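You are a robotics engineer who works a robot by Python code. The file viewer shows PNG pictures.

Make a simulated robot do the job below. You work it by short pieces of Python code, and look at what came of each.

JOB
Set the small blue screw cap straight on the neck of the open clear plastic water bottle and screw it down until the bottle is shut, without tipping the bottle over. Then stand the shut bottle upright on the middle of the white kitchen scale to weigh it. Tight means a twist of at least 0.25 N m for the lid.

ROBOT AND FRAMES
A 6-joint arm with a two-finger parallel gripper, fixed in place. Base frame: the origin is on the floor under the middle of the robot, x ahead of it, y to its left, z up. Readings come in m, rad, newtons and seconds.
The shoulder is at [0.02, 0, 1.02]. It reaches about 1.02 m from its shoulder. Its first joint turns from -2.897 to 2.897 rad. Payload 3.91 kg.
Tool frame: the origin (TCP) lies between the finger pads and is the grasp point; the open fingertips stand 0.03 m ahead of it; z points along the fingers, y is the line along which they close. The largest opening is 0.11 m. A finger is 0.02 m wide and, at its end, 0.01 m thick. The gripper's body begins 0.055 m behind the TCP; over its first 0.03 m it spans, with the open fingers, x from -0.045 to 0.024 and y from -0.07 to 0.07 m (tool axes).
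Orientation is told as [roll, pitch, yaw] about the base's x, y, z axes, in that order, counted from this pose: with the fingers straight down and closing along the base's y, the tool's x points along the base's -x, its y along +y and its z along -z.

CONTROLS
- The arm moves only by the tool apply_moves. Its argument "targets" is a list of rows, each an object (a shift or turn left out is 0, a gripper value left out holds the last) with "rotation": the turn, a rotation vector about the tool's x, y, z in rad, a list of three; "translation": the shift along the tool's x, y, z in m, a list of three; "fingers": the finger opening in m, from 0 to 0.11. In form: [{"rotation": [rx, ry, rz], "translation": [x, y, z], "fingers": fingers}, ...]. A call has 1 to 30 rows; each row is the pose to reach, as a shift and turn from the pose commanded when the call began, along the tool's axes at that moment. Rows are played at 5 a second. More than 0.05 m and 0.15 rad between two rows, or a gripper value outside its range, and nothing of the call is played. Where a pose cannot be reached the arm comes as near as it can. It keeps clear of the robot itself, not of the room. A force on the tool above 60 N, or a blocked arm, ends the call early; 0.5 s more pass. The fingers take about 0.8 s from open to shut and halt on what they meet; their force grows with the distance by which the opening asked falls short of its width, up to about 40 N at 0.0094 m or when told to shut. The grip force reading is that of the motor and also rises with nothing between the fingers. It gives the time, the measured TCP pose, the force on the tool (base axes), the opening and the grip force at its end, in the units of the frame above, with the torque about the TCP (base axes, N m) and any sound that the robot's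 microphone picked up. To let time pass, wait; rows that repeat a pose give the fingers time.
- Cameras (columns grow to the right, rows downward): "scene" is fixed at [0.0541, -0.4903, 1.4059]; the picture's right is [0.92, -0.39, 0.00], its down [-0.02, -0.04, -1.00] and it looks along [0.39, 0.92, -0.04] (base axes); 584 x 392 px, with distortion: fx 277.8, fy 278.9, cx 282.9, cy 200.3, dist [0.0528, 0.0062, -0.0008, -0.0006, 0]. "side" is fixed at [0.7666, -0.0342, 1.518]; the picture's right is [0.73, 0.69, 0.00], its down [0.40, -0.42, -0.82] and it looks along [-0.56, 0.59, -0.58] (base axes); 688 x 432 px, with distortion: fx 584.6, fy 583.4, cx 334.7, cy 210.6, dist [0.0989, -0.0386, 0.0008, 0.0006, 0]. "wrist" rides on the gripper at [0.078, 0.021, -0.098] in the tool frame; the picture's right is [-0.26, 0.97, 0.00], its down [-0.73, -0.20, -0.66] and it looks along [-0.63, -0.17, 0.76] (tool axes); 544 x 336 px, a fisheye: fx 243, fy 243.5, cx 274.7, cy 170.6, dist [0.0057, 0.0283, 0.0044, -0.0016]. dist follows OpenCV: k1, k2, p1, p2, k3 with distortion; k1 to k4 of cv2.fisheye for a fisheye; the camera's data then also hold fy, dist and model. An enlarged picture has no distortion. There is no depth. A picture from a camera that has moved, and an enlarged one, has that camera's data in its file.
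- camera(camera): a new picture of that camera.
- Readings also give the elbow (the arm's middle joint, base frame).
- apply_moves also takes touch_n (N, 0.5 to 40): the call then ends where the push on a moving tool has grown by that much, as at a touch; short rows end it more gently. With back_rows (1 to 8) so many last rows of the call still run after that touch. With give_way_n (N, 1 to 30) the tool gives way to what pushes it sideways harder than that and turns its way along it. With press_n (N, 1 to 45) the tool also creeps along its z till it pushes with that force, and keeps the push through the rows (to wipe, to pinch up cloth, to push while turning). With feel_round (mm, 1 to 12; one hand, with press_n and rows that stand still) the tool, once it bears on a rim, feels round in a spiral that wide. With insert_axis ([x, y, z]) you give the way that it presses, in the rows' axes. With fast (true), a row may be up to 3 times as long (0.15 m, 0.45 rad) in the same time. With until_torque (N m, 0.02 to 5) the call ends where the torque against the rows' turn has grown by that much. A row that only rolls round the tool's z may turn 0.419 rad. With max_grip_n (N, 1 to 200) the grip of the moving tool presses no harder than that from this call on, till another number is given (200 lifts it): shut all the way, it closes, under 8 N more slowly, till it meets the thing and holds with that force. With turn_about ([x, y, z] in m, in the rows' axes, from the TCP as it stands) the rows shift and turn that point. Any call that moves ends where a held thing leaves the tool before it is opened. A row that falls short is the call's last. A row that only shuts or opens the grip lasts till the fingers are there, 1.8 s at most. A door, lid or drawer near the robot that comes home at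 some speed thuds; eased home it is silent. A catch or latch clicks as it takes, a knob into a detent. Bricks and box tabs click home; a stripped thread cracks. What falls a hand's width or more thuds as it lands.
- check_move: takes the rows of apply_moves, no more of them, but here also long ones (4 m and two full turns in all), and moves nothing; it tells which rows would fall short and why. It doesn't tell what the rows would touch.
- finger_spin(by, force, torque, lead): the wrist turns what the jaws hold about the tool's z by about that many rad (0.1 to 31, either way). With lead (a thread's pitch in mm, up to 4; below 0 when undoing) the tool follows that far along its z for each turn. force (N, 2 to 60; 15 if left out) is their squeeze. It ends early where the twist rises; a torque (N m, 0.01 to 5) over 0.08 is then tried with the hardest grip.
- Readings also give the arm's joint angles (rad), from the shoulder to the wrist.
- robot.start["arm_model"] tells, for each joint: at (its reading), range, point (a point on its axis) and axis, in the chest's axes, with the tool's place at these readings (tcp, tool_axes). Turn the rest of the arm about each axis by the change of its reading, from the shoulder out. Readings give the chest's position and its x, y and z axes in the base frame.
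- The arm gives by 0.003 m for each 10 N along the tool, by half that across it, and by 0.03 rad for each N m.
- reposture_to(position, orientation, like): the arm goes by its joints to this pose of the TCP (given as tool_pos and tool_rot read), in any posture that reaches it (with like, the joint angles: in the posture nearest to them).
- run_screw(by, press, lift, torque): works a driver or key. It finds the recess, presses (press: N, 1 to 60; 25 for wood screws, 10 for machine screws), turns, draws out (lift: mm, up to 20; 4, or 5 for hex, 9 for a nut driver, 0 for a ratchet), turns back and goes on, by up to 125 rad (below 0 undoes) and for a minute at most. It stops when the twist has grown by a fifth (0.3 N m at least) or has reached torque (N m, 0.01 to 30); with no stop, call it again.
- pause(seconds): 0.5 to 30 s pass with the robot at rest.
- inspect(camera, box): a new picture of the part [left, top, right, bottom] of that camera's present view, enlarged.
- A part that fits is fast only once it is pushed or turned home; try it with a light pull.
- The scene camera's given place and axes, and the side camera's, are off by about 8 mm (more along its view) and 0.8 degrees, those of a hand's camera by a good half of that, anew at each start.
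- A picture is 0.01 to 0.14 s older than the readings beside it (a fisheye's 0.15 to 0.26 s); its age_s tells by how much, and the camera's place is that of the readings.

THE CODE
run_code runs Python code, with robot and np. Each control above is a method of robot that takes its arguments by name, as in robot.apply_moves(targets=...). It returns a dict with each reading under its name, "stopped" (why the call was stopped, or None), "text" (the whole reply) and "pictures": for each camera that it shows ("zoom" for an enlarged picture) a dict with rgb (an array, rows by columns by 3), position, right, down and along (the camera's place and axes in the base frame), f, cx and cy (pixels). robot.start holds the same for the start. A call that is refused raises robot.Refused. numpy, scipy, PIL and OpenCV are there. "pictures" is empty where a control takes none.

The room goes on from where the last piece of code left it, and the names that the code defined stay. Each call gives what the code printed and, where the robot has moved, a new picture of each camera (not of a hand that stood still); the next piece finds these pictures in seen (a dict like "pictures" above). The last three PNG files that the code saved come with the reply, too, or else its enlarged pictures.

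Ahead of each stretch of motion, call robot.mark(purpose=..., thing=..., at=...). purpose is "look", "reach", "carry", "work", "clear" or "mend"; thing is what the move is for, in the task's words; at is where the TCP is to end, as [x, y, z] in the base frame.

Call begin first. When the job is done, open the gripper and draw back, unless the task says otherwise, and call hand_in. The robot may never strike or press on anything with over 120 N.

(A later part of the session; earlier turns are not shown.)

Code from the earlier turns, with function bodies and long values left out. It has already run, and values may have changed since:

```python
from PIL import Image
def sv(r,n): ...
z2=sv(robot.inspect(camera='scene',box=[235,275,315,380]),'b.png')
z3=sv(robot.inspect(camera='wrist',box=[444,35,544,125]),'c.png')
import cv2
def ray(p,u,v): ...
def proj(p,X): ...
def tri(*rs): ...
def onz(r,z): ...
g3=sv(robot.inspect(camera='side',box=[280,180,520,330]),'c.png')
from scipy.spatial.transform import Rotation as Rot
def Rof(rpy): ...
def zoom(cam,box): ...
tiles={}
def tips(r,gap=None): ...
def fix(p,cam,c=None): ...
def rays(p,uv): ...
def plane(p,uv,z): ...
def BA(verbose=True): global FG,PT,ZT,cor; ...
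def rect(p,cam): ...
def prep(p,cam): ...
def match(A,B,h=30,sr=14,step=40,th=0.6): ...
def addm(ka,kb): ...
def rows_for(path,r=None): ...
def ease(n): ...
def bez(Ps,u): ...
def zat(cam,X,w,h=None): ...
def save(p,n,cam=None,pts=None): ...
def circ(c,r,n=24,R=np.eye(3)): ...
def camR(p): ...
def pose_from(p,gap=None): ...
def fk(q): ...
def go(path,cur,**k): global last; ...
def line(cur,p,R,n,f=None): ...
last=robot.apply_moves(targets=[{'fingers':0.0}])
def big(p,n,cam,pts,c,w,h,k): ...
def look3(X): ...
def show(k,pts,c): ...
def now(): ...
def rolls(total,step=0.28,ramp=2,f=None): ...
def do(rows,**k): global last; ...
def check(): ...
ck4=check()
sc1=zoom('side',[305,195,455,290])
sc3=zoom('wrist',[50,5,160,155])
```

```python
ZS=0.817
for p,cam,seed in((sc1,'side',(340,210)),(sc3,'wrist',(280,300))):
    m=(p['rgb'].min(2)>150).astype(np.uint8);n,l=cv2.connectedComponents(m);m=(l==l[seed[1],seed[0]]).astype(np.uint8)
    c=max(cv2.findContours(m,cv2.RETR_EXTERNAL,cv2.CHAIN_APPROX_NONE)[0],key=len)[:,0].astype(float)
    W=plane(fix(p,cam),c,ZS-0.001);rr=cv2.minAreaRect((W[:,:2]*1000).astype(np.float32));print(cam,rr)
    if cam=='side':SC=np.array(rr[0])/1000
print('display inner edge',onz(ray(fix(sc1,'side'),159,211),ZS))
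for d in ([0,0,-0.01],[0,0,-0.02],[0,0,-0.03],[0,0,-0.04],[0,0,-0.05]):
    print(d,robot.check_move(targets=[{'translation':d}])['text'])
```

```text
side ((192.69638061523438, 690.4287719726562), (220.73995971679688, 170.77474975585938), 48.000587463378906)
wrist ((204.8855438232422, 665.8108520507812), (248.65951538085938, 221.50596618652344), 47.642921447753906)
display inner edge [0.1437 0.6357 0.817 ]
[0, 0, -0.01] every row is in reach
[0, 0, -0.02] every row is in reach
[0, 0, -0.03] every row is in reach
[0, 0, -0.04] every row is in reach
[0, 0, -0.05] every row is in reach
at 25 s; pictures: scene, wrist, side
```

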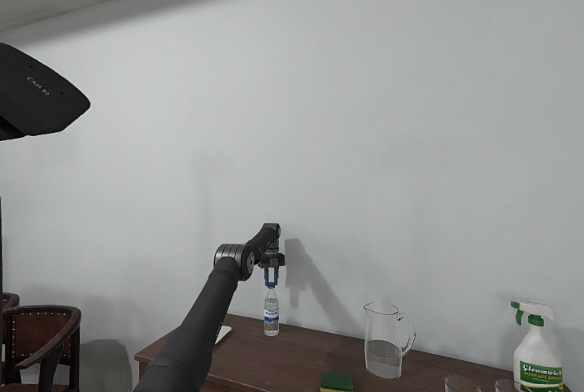

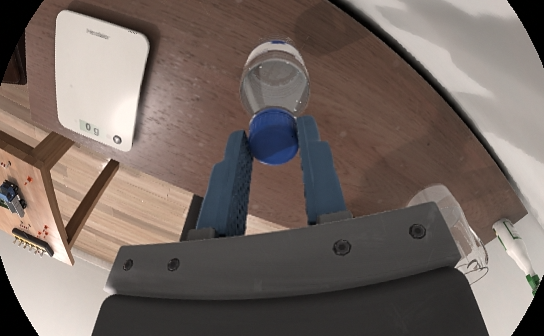

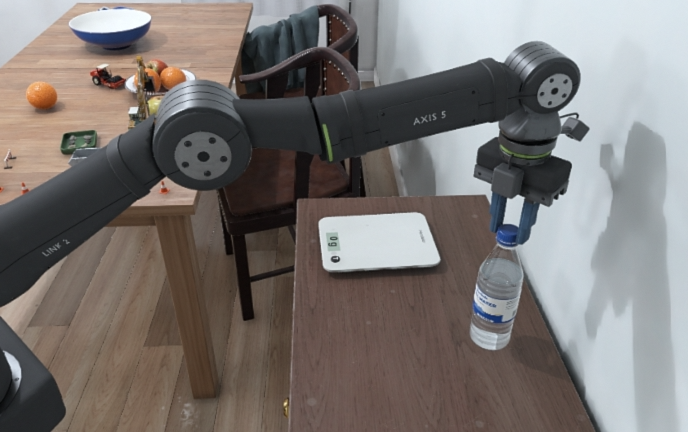

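```python
S=np.array([0.1945,0.694])
robot.mark(purpose='carry',thing='shut water bottle',at=[float(S[0]),float(S[1]),1.053])
do([{'translation':[0,0,float(-0.028*u)]} for u in ease(6)])
ck6=check()
```

```text
time: 26.9
tool_pos: [0.4807, 0.6312, 1.0381]
tool_rot: [0.001, 0.001, -1.6]
contact_force: [-0.6, 0.1, -3.8]
moment: [0.0, 0.02, -0.02]
finger_gap: 0.0305
grasp_force: 40.3
joint angles: [-0.942, 1.208, 0.0, 0.175, 0.0, 1.758, 2.541]
elbow: [0.2447, 0.3082, 1.1949]
joints allow a turn about the tool's z of: [0.349, -5.411]
chest position: [0.0005, -0.0012, 1.019]
chest axes: [[1.0, 0.0, 0.0], [0.0, 1.0, -0.0001], [0.0, 0.0001, 1.0]]
fk (array([0.4786, 0.6307, 1.0375]), array([ 0.0003,  0.0004, -1.5989]))
a.png 192 126 mm/px 0.08532993595880112
c.png 102 70 mm/px 0.058460946648071395
at 27 s; pictures: scene, wrist, side, a.png, c.png, b.png
```

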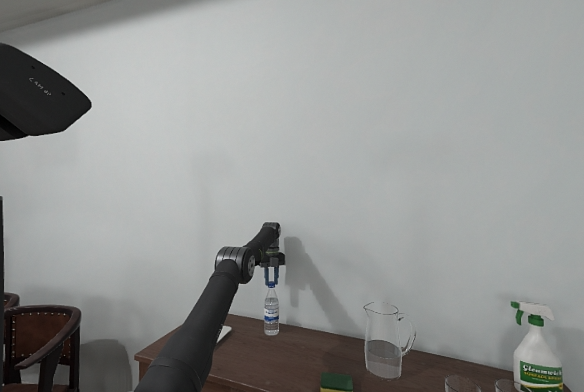

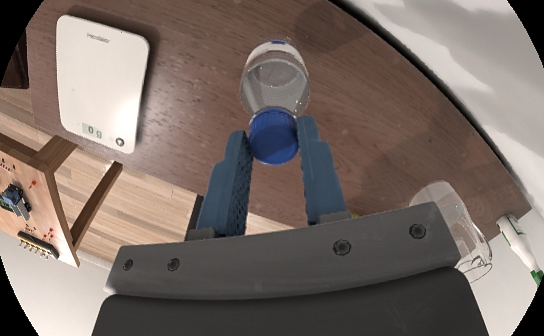

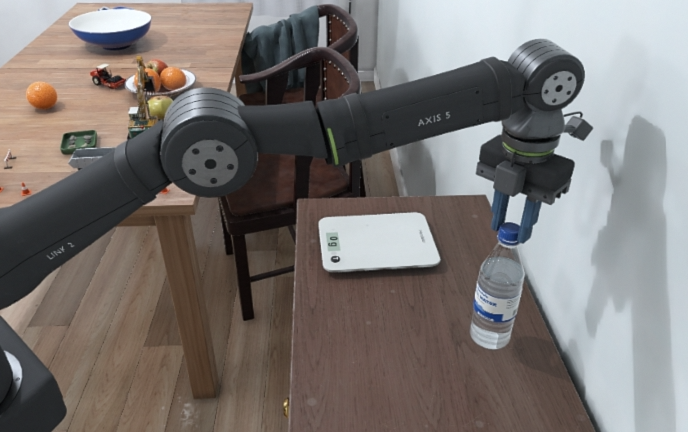

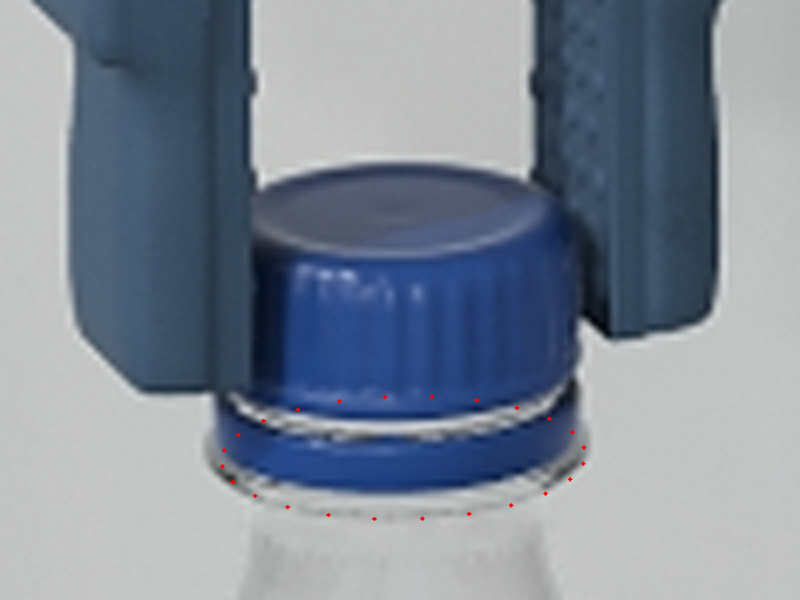

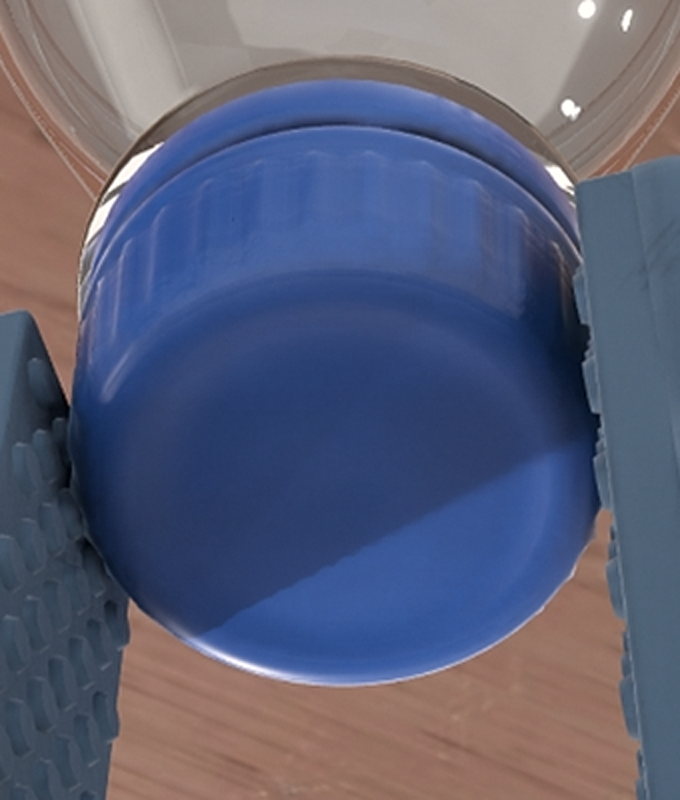

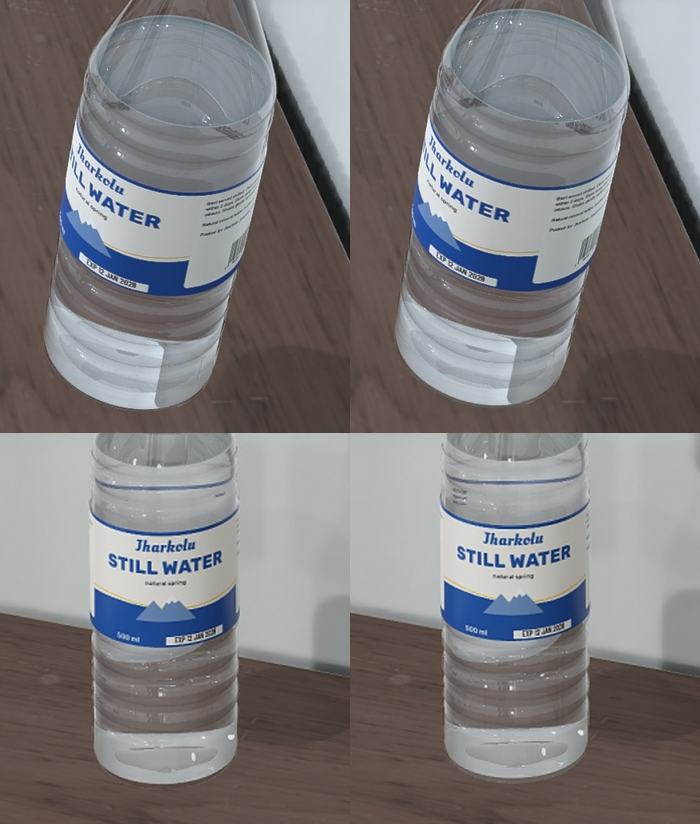

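```python
cur=now();p0=cur['tool_pos'];E=np.r_[S,1.063]
Rc=Rof(cur['tool_rot']);rv=Rot.from_matrix(Rc.T@Rof([0,0,-1.25])).as_rotvec()
path=[(bez([p0,p0+[-0.015,-0.015,0.075],E+[0.02,-0.005,0.05],E],u),Rc@Rot.from_rotvec(rv*u*u*(3-2*u)).as_matrix(),None) for u in ease(18)]
Pp=np.array([p[0] for p in path]);print(np.c_[Pp,np.linalg.norm(Pp+[-0.02,0,0.205-1.02],axis=1)])
ck=robot.check_move(targets=rows_for(path,cur))['text'];print(ck);assert 'every row' in ck
go(path,cur)
if last['stopped'] is None and last['contact_force'][2]<-2.5:
    cur=now();Rc=Rof(cur['tool_rot'])
    go([(cur['tool_pos']-[0,0,0.002*i],Rc,None) for i in range(1,10)],cur,touch_n=3.5)
Image.fromarray(zoom('side',[290,110,480,285])['rgb']).save('a.png')
Image.fromarray(zoom('scene',[160,275,245,365])['rgb']).save('b.png')
Image.fromarray(zoom('wrist',[190,5,360,175])['rgb']).save('c.png')
```

```text
[[0.4782 0.6303 1.0395 0.8109]
 [0.4763 0.6295 1.045  0.8107]
 [0.4716 0.6288 1.053  0.8099]
 [0.4627 0.6289 1.0624 0.8079]
 [0.4482 0.6306 1.0722 0.8045]
 [0.4278 0.6341 1.0812 0.7996]
 [0.4017 0.6396 1.0888 0.7936]
 [0.3713 0.6467 1.0942 0.7871]
 [0.3384 0.6549 1.0971 0.7809]
 [0.3055 0.6635 1.0975 0.7755]
 [0.2747 0.6718 1.0954 0.7712]
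 [0.2482 0.6791 1.0913 0.7678]
 [0.2272 0.6849 1.0857 0.7651]
 [0.2121 0.6892 1.0795 0.7627]
 [0.2025 0.6918 1.0733 0.7607]
 [0.1973 0.6933 1.068  0.759 ]
 [0.1951 0.6939 1.0643 0.7578]
 [0.1945 0.694  1.063  0.7574]]
every row is in reach
time: 31.0
tool_pos: [0.1957, 0.694, 1.0644]
tool_rot: [0.004, -0.004, -1.256]
contact_force: [-0.1, 0.6, -5.0]
moment: [-0.03, 0.0, 0.02]
finger_gap: 0.0305
grasp_force: 39.5
joint angles: [-1.325, 0.923, 0.0, 0.642, -0.005, 1.576, 2.581]
elbow: [0.0972, 0.3083, 1.2977]
joints allow a turn about the tool's z of: [0.349, -5.585]
chest position: [0.0005, -0.0011, 1.019]
chest axes: [[1.0, 0.0, 0.0], [0.0, 1.0, -0.0001], [0.0, 0.0001, 1.0]]
fk (array([0.1949, 0.6946, 1.0649]), array([ 0.0045, -0.0022, -1.256 ]))
time: 33.0
tool_pos: [0.1953, 0.6952, 1.0537]
tool_rot: [0.004, -0.004, -1.256]
contact_force: [-0.4, -0.1, -2.7]
moment: [-0.01, 0.01, -0.05]
finger_gap: 0.0305
grasp_force: 39.9
joint angles: [-1.325, 0.927, 0.0, 0.661, -0.005, 1.553, 2.581]
elbow: [0.0992, 0.3069, 1.2945]
joints allow a turn about the tool's z of: [0.349, -5.585]
chest position: [0.0005, -0.0012, 1.019]
chest axes: [[1.0, 0.0, 0.0], [0.0, 1.0, 0.0], [0.0, 0.0, 1.0]]
stopped in row 8: the force on the tool changed by as much as was asked; the commanded pose now lies on the row's line, as far along as the tool got
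fk (array([0.195 , 0.695 , 1.0544]), array([ 0.0045, -0.0022, -1.2558]))
at 33 s; pictures: scene, wrist, side, a.png, b.png, c.png
```

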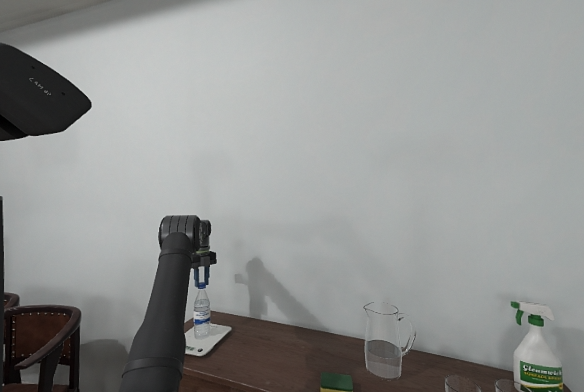

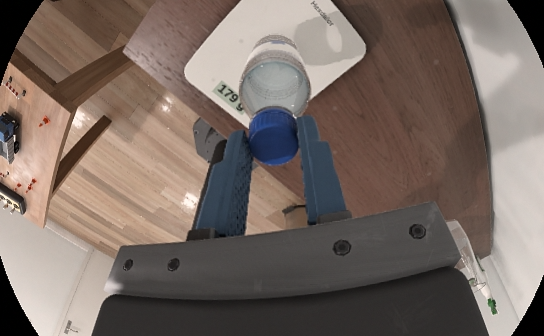

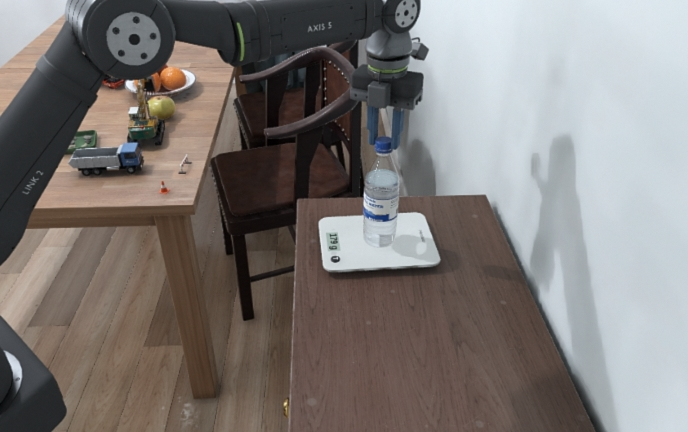

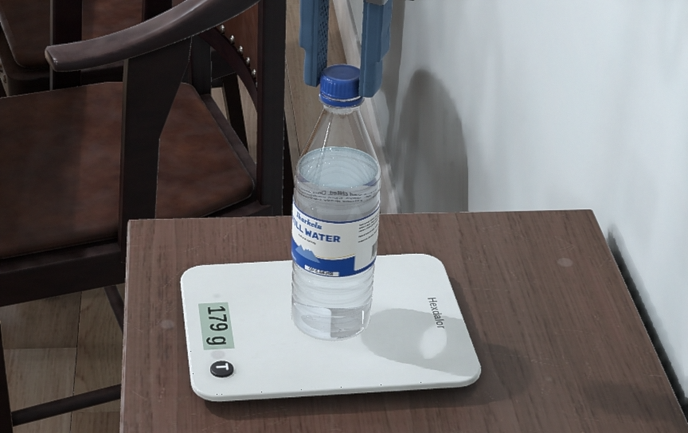

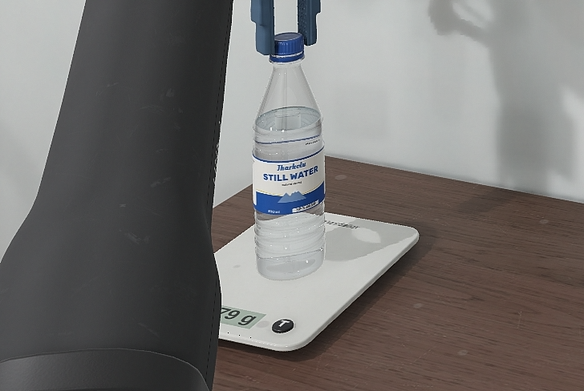

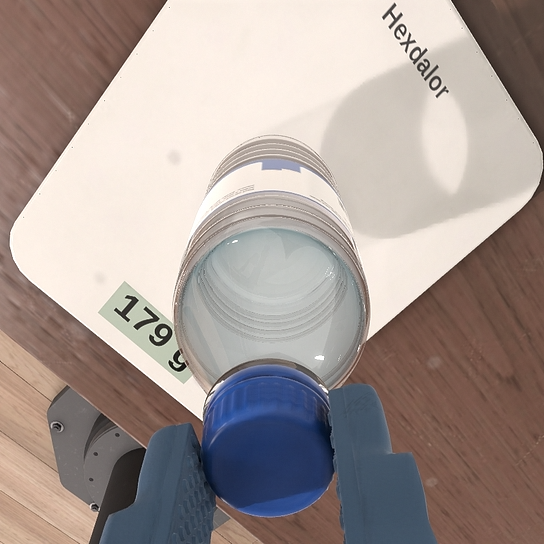

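```python
cur=now();p0=cur['tool_pos'];E=p0+[-0.03,-0.14,0.12]
robot.mark(purpose='clear',thing='shut water bottle',at=[float(x) for x in E])
do([{'fingers':0.075}])
assert last['finger_gap']>0.06
cur=now();Rc=Rof(cur['tool_rot']);p0=cur['tool_pos']
path=[(bez([p0,p0+[0,-0.005,0.10],E],u),Rc,None) for u in ease(9)]
ck=robot.check_move(targets=rows_for(path,cur))['text'];print(ck);assert 'every row' in ck
go(path,cur)
e1=zoom('side',[290,120,480,285]);Image.fromarray(e1['rgb']).save('a.png')
top=np.r_[S,1.026]
e2=zat('side',top,70);e3=zat('scene',top,40)
Image.fromarray(e2['rgb']).save('b.png');Image.fromarray(e3['rgb']).save('c.png')
```

```text
time: 34.0
tool_pos: [0.1953, 0.6953, 1.054]
tool_rot: [0.004, -0.003, -1.256]
contact_force: [0.1, 0.9, -0.4]
mean force: [0.17, 0.32, -1.04]
moment: [-0.02, 0.03, 0.0]
finger_gap: 0.0745
grasp_force: 0.1
joint angles: [-1.325, 0.927, 0.0, 0.661, -0.005, 1.553, 2.581]
elbow: [0.0992, 0.3069, 1.2945]
joints allow a turn about the tool's z of: [0.349, -5.585]
chest position: [0.0005, -0.0012, 1.019]
chest axes: [[1.0, 0.0, 0.0], [0.0, 1.0, 0.0], [0.0, 0.0, 1.0]]
fk (array([0.195 , 0.695 , 1.0544]), array([ 0.0045, -0.0022, -1.2558]))
every row is in reach
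time: 36.3
tool_pos: [0.1652, 0.5548, 1.1739]
tool_rot: [0.006, -0.003, -1.256]
contact_force: [0.2, 0.1, 1.0]
moment: [0.02, -0.01, -0.01]
finger_gap: 0.0745
grasp_force: 0.1
joint angles: [-1.316, 0.496, 0.0, 1.059, -0.005, 1.585, 2.573]
elbow: [0.0646, 0.1673, 1.4043]
joints allow a turn about the tool's z of: [0.349, -5.585]
chest position: [0.0005, -0.0012, 1.019]
chest axes: [[1.0, 0.0, 0.0], [0.0, 1.0, 0.0], [0.0, 0.0, 1.0]]
fk (array([0.1652, 0.5548, 1.1752]), array([ 0.0051, -0.0014, -1.257 ]))
at 36 s; pictures: scene, wrist, side, a.png, b.png, c.png
```

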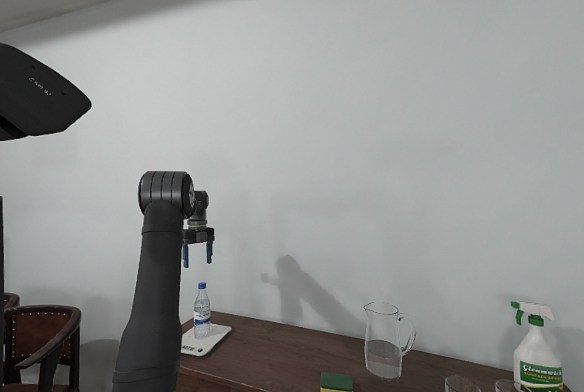

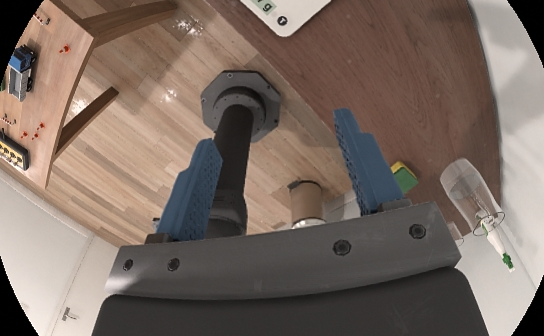

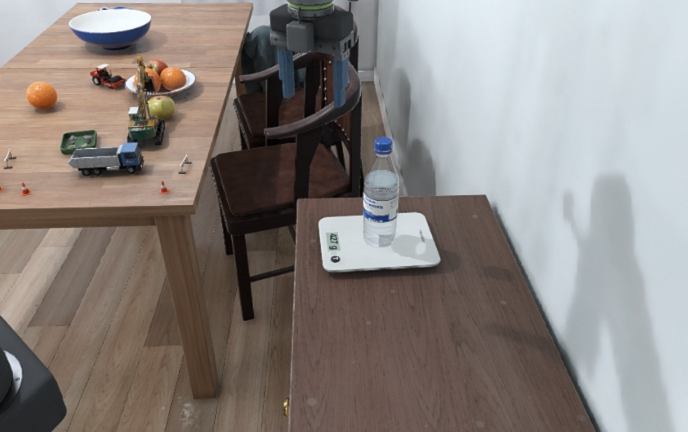

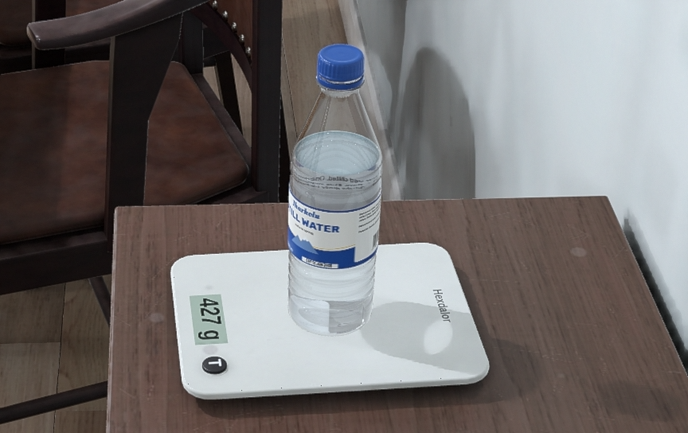

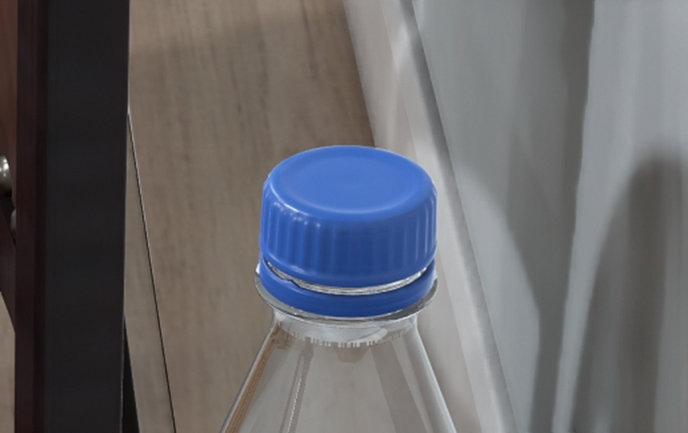

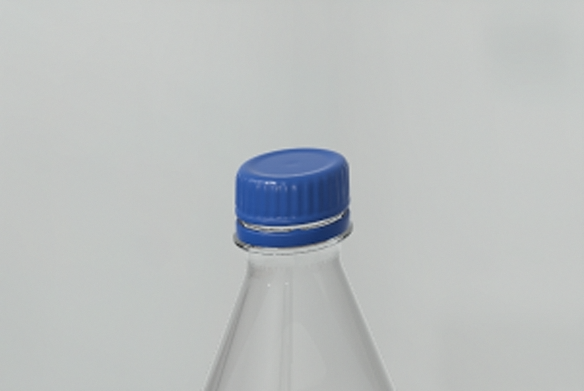

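Request:
hand_in()

```text
Handed in.
```

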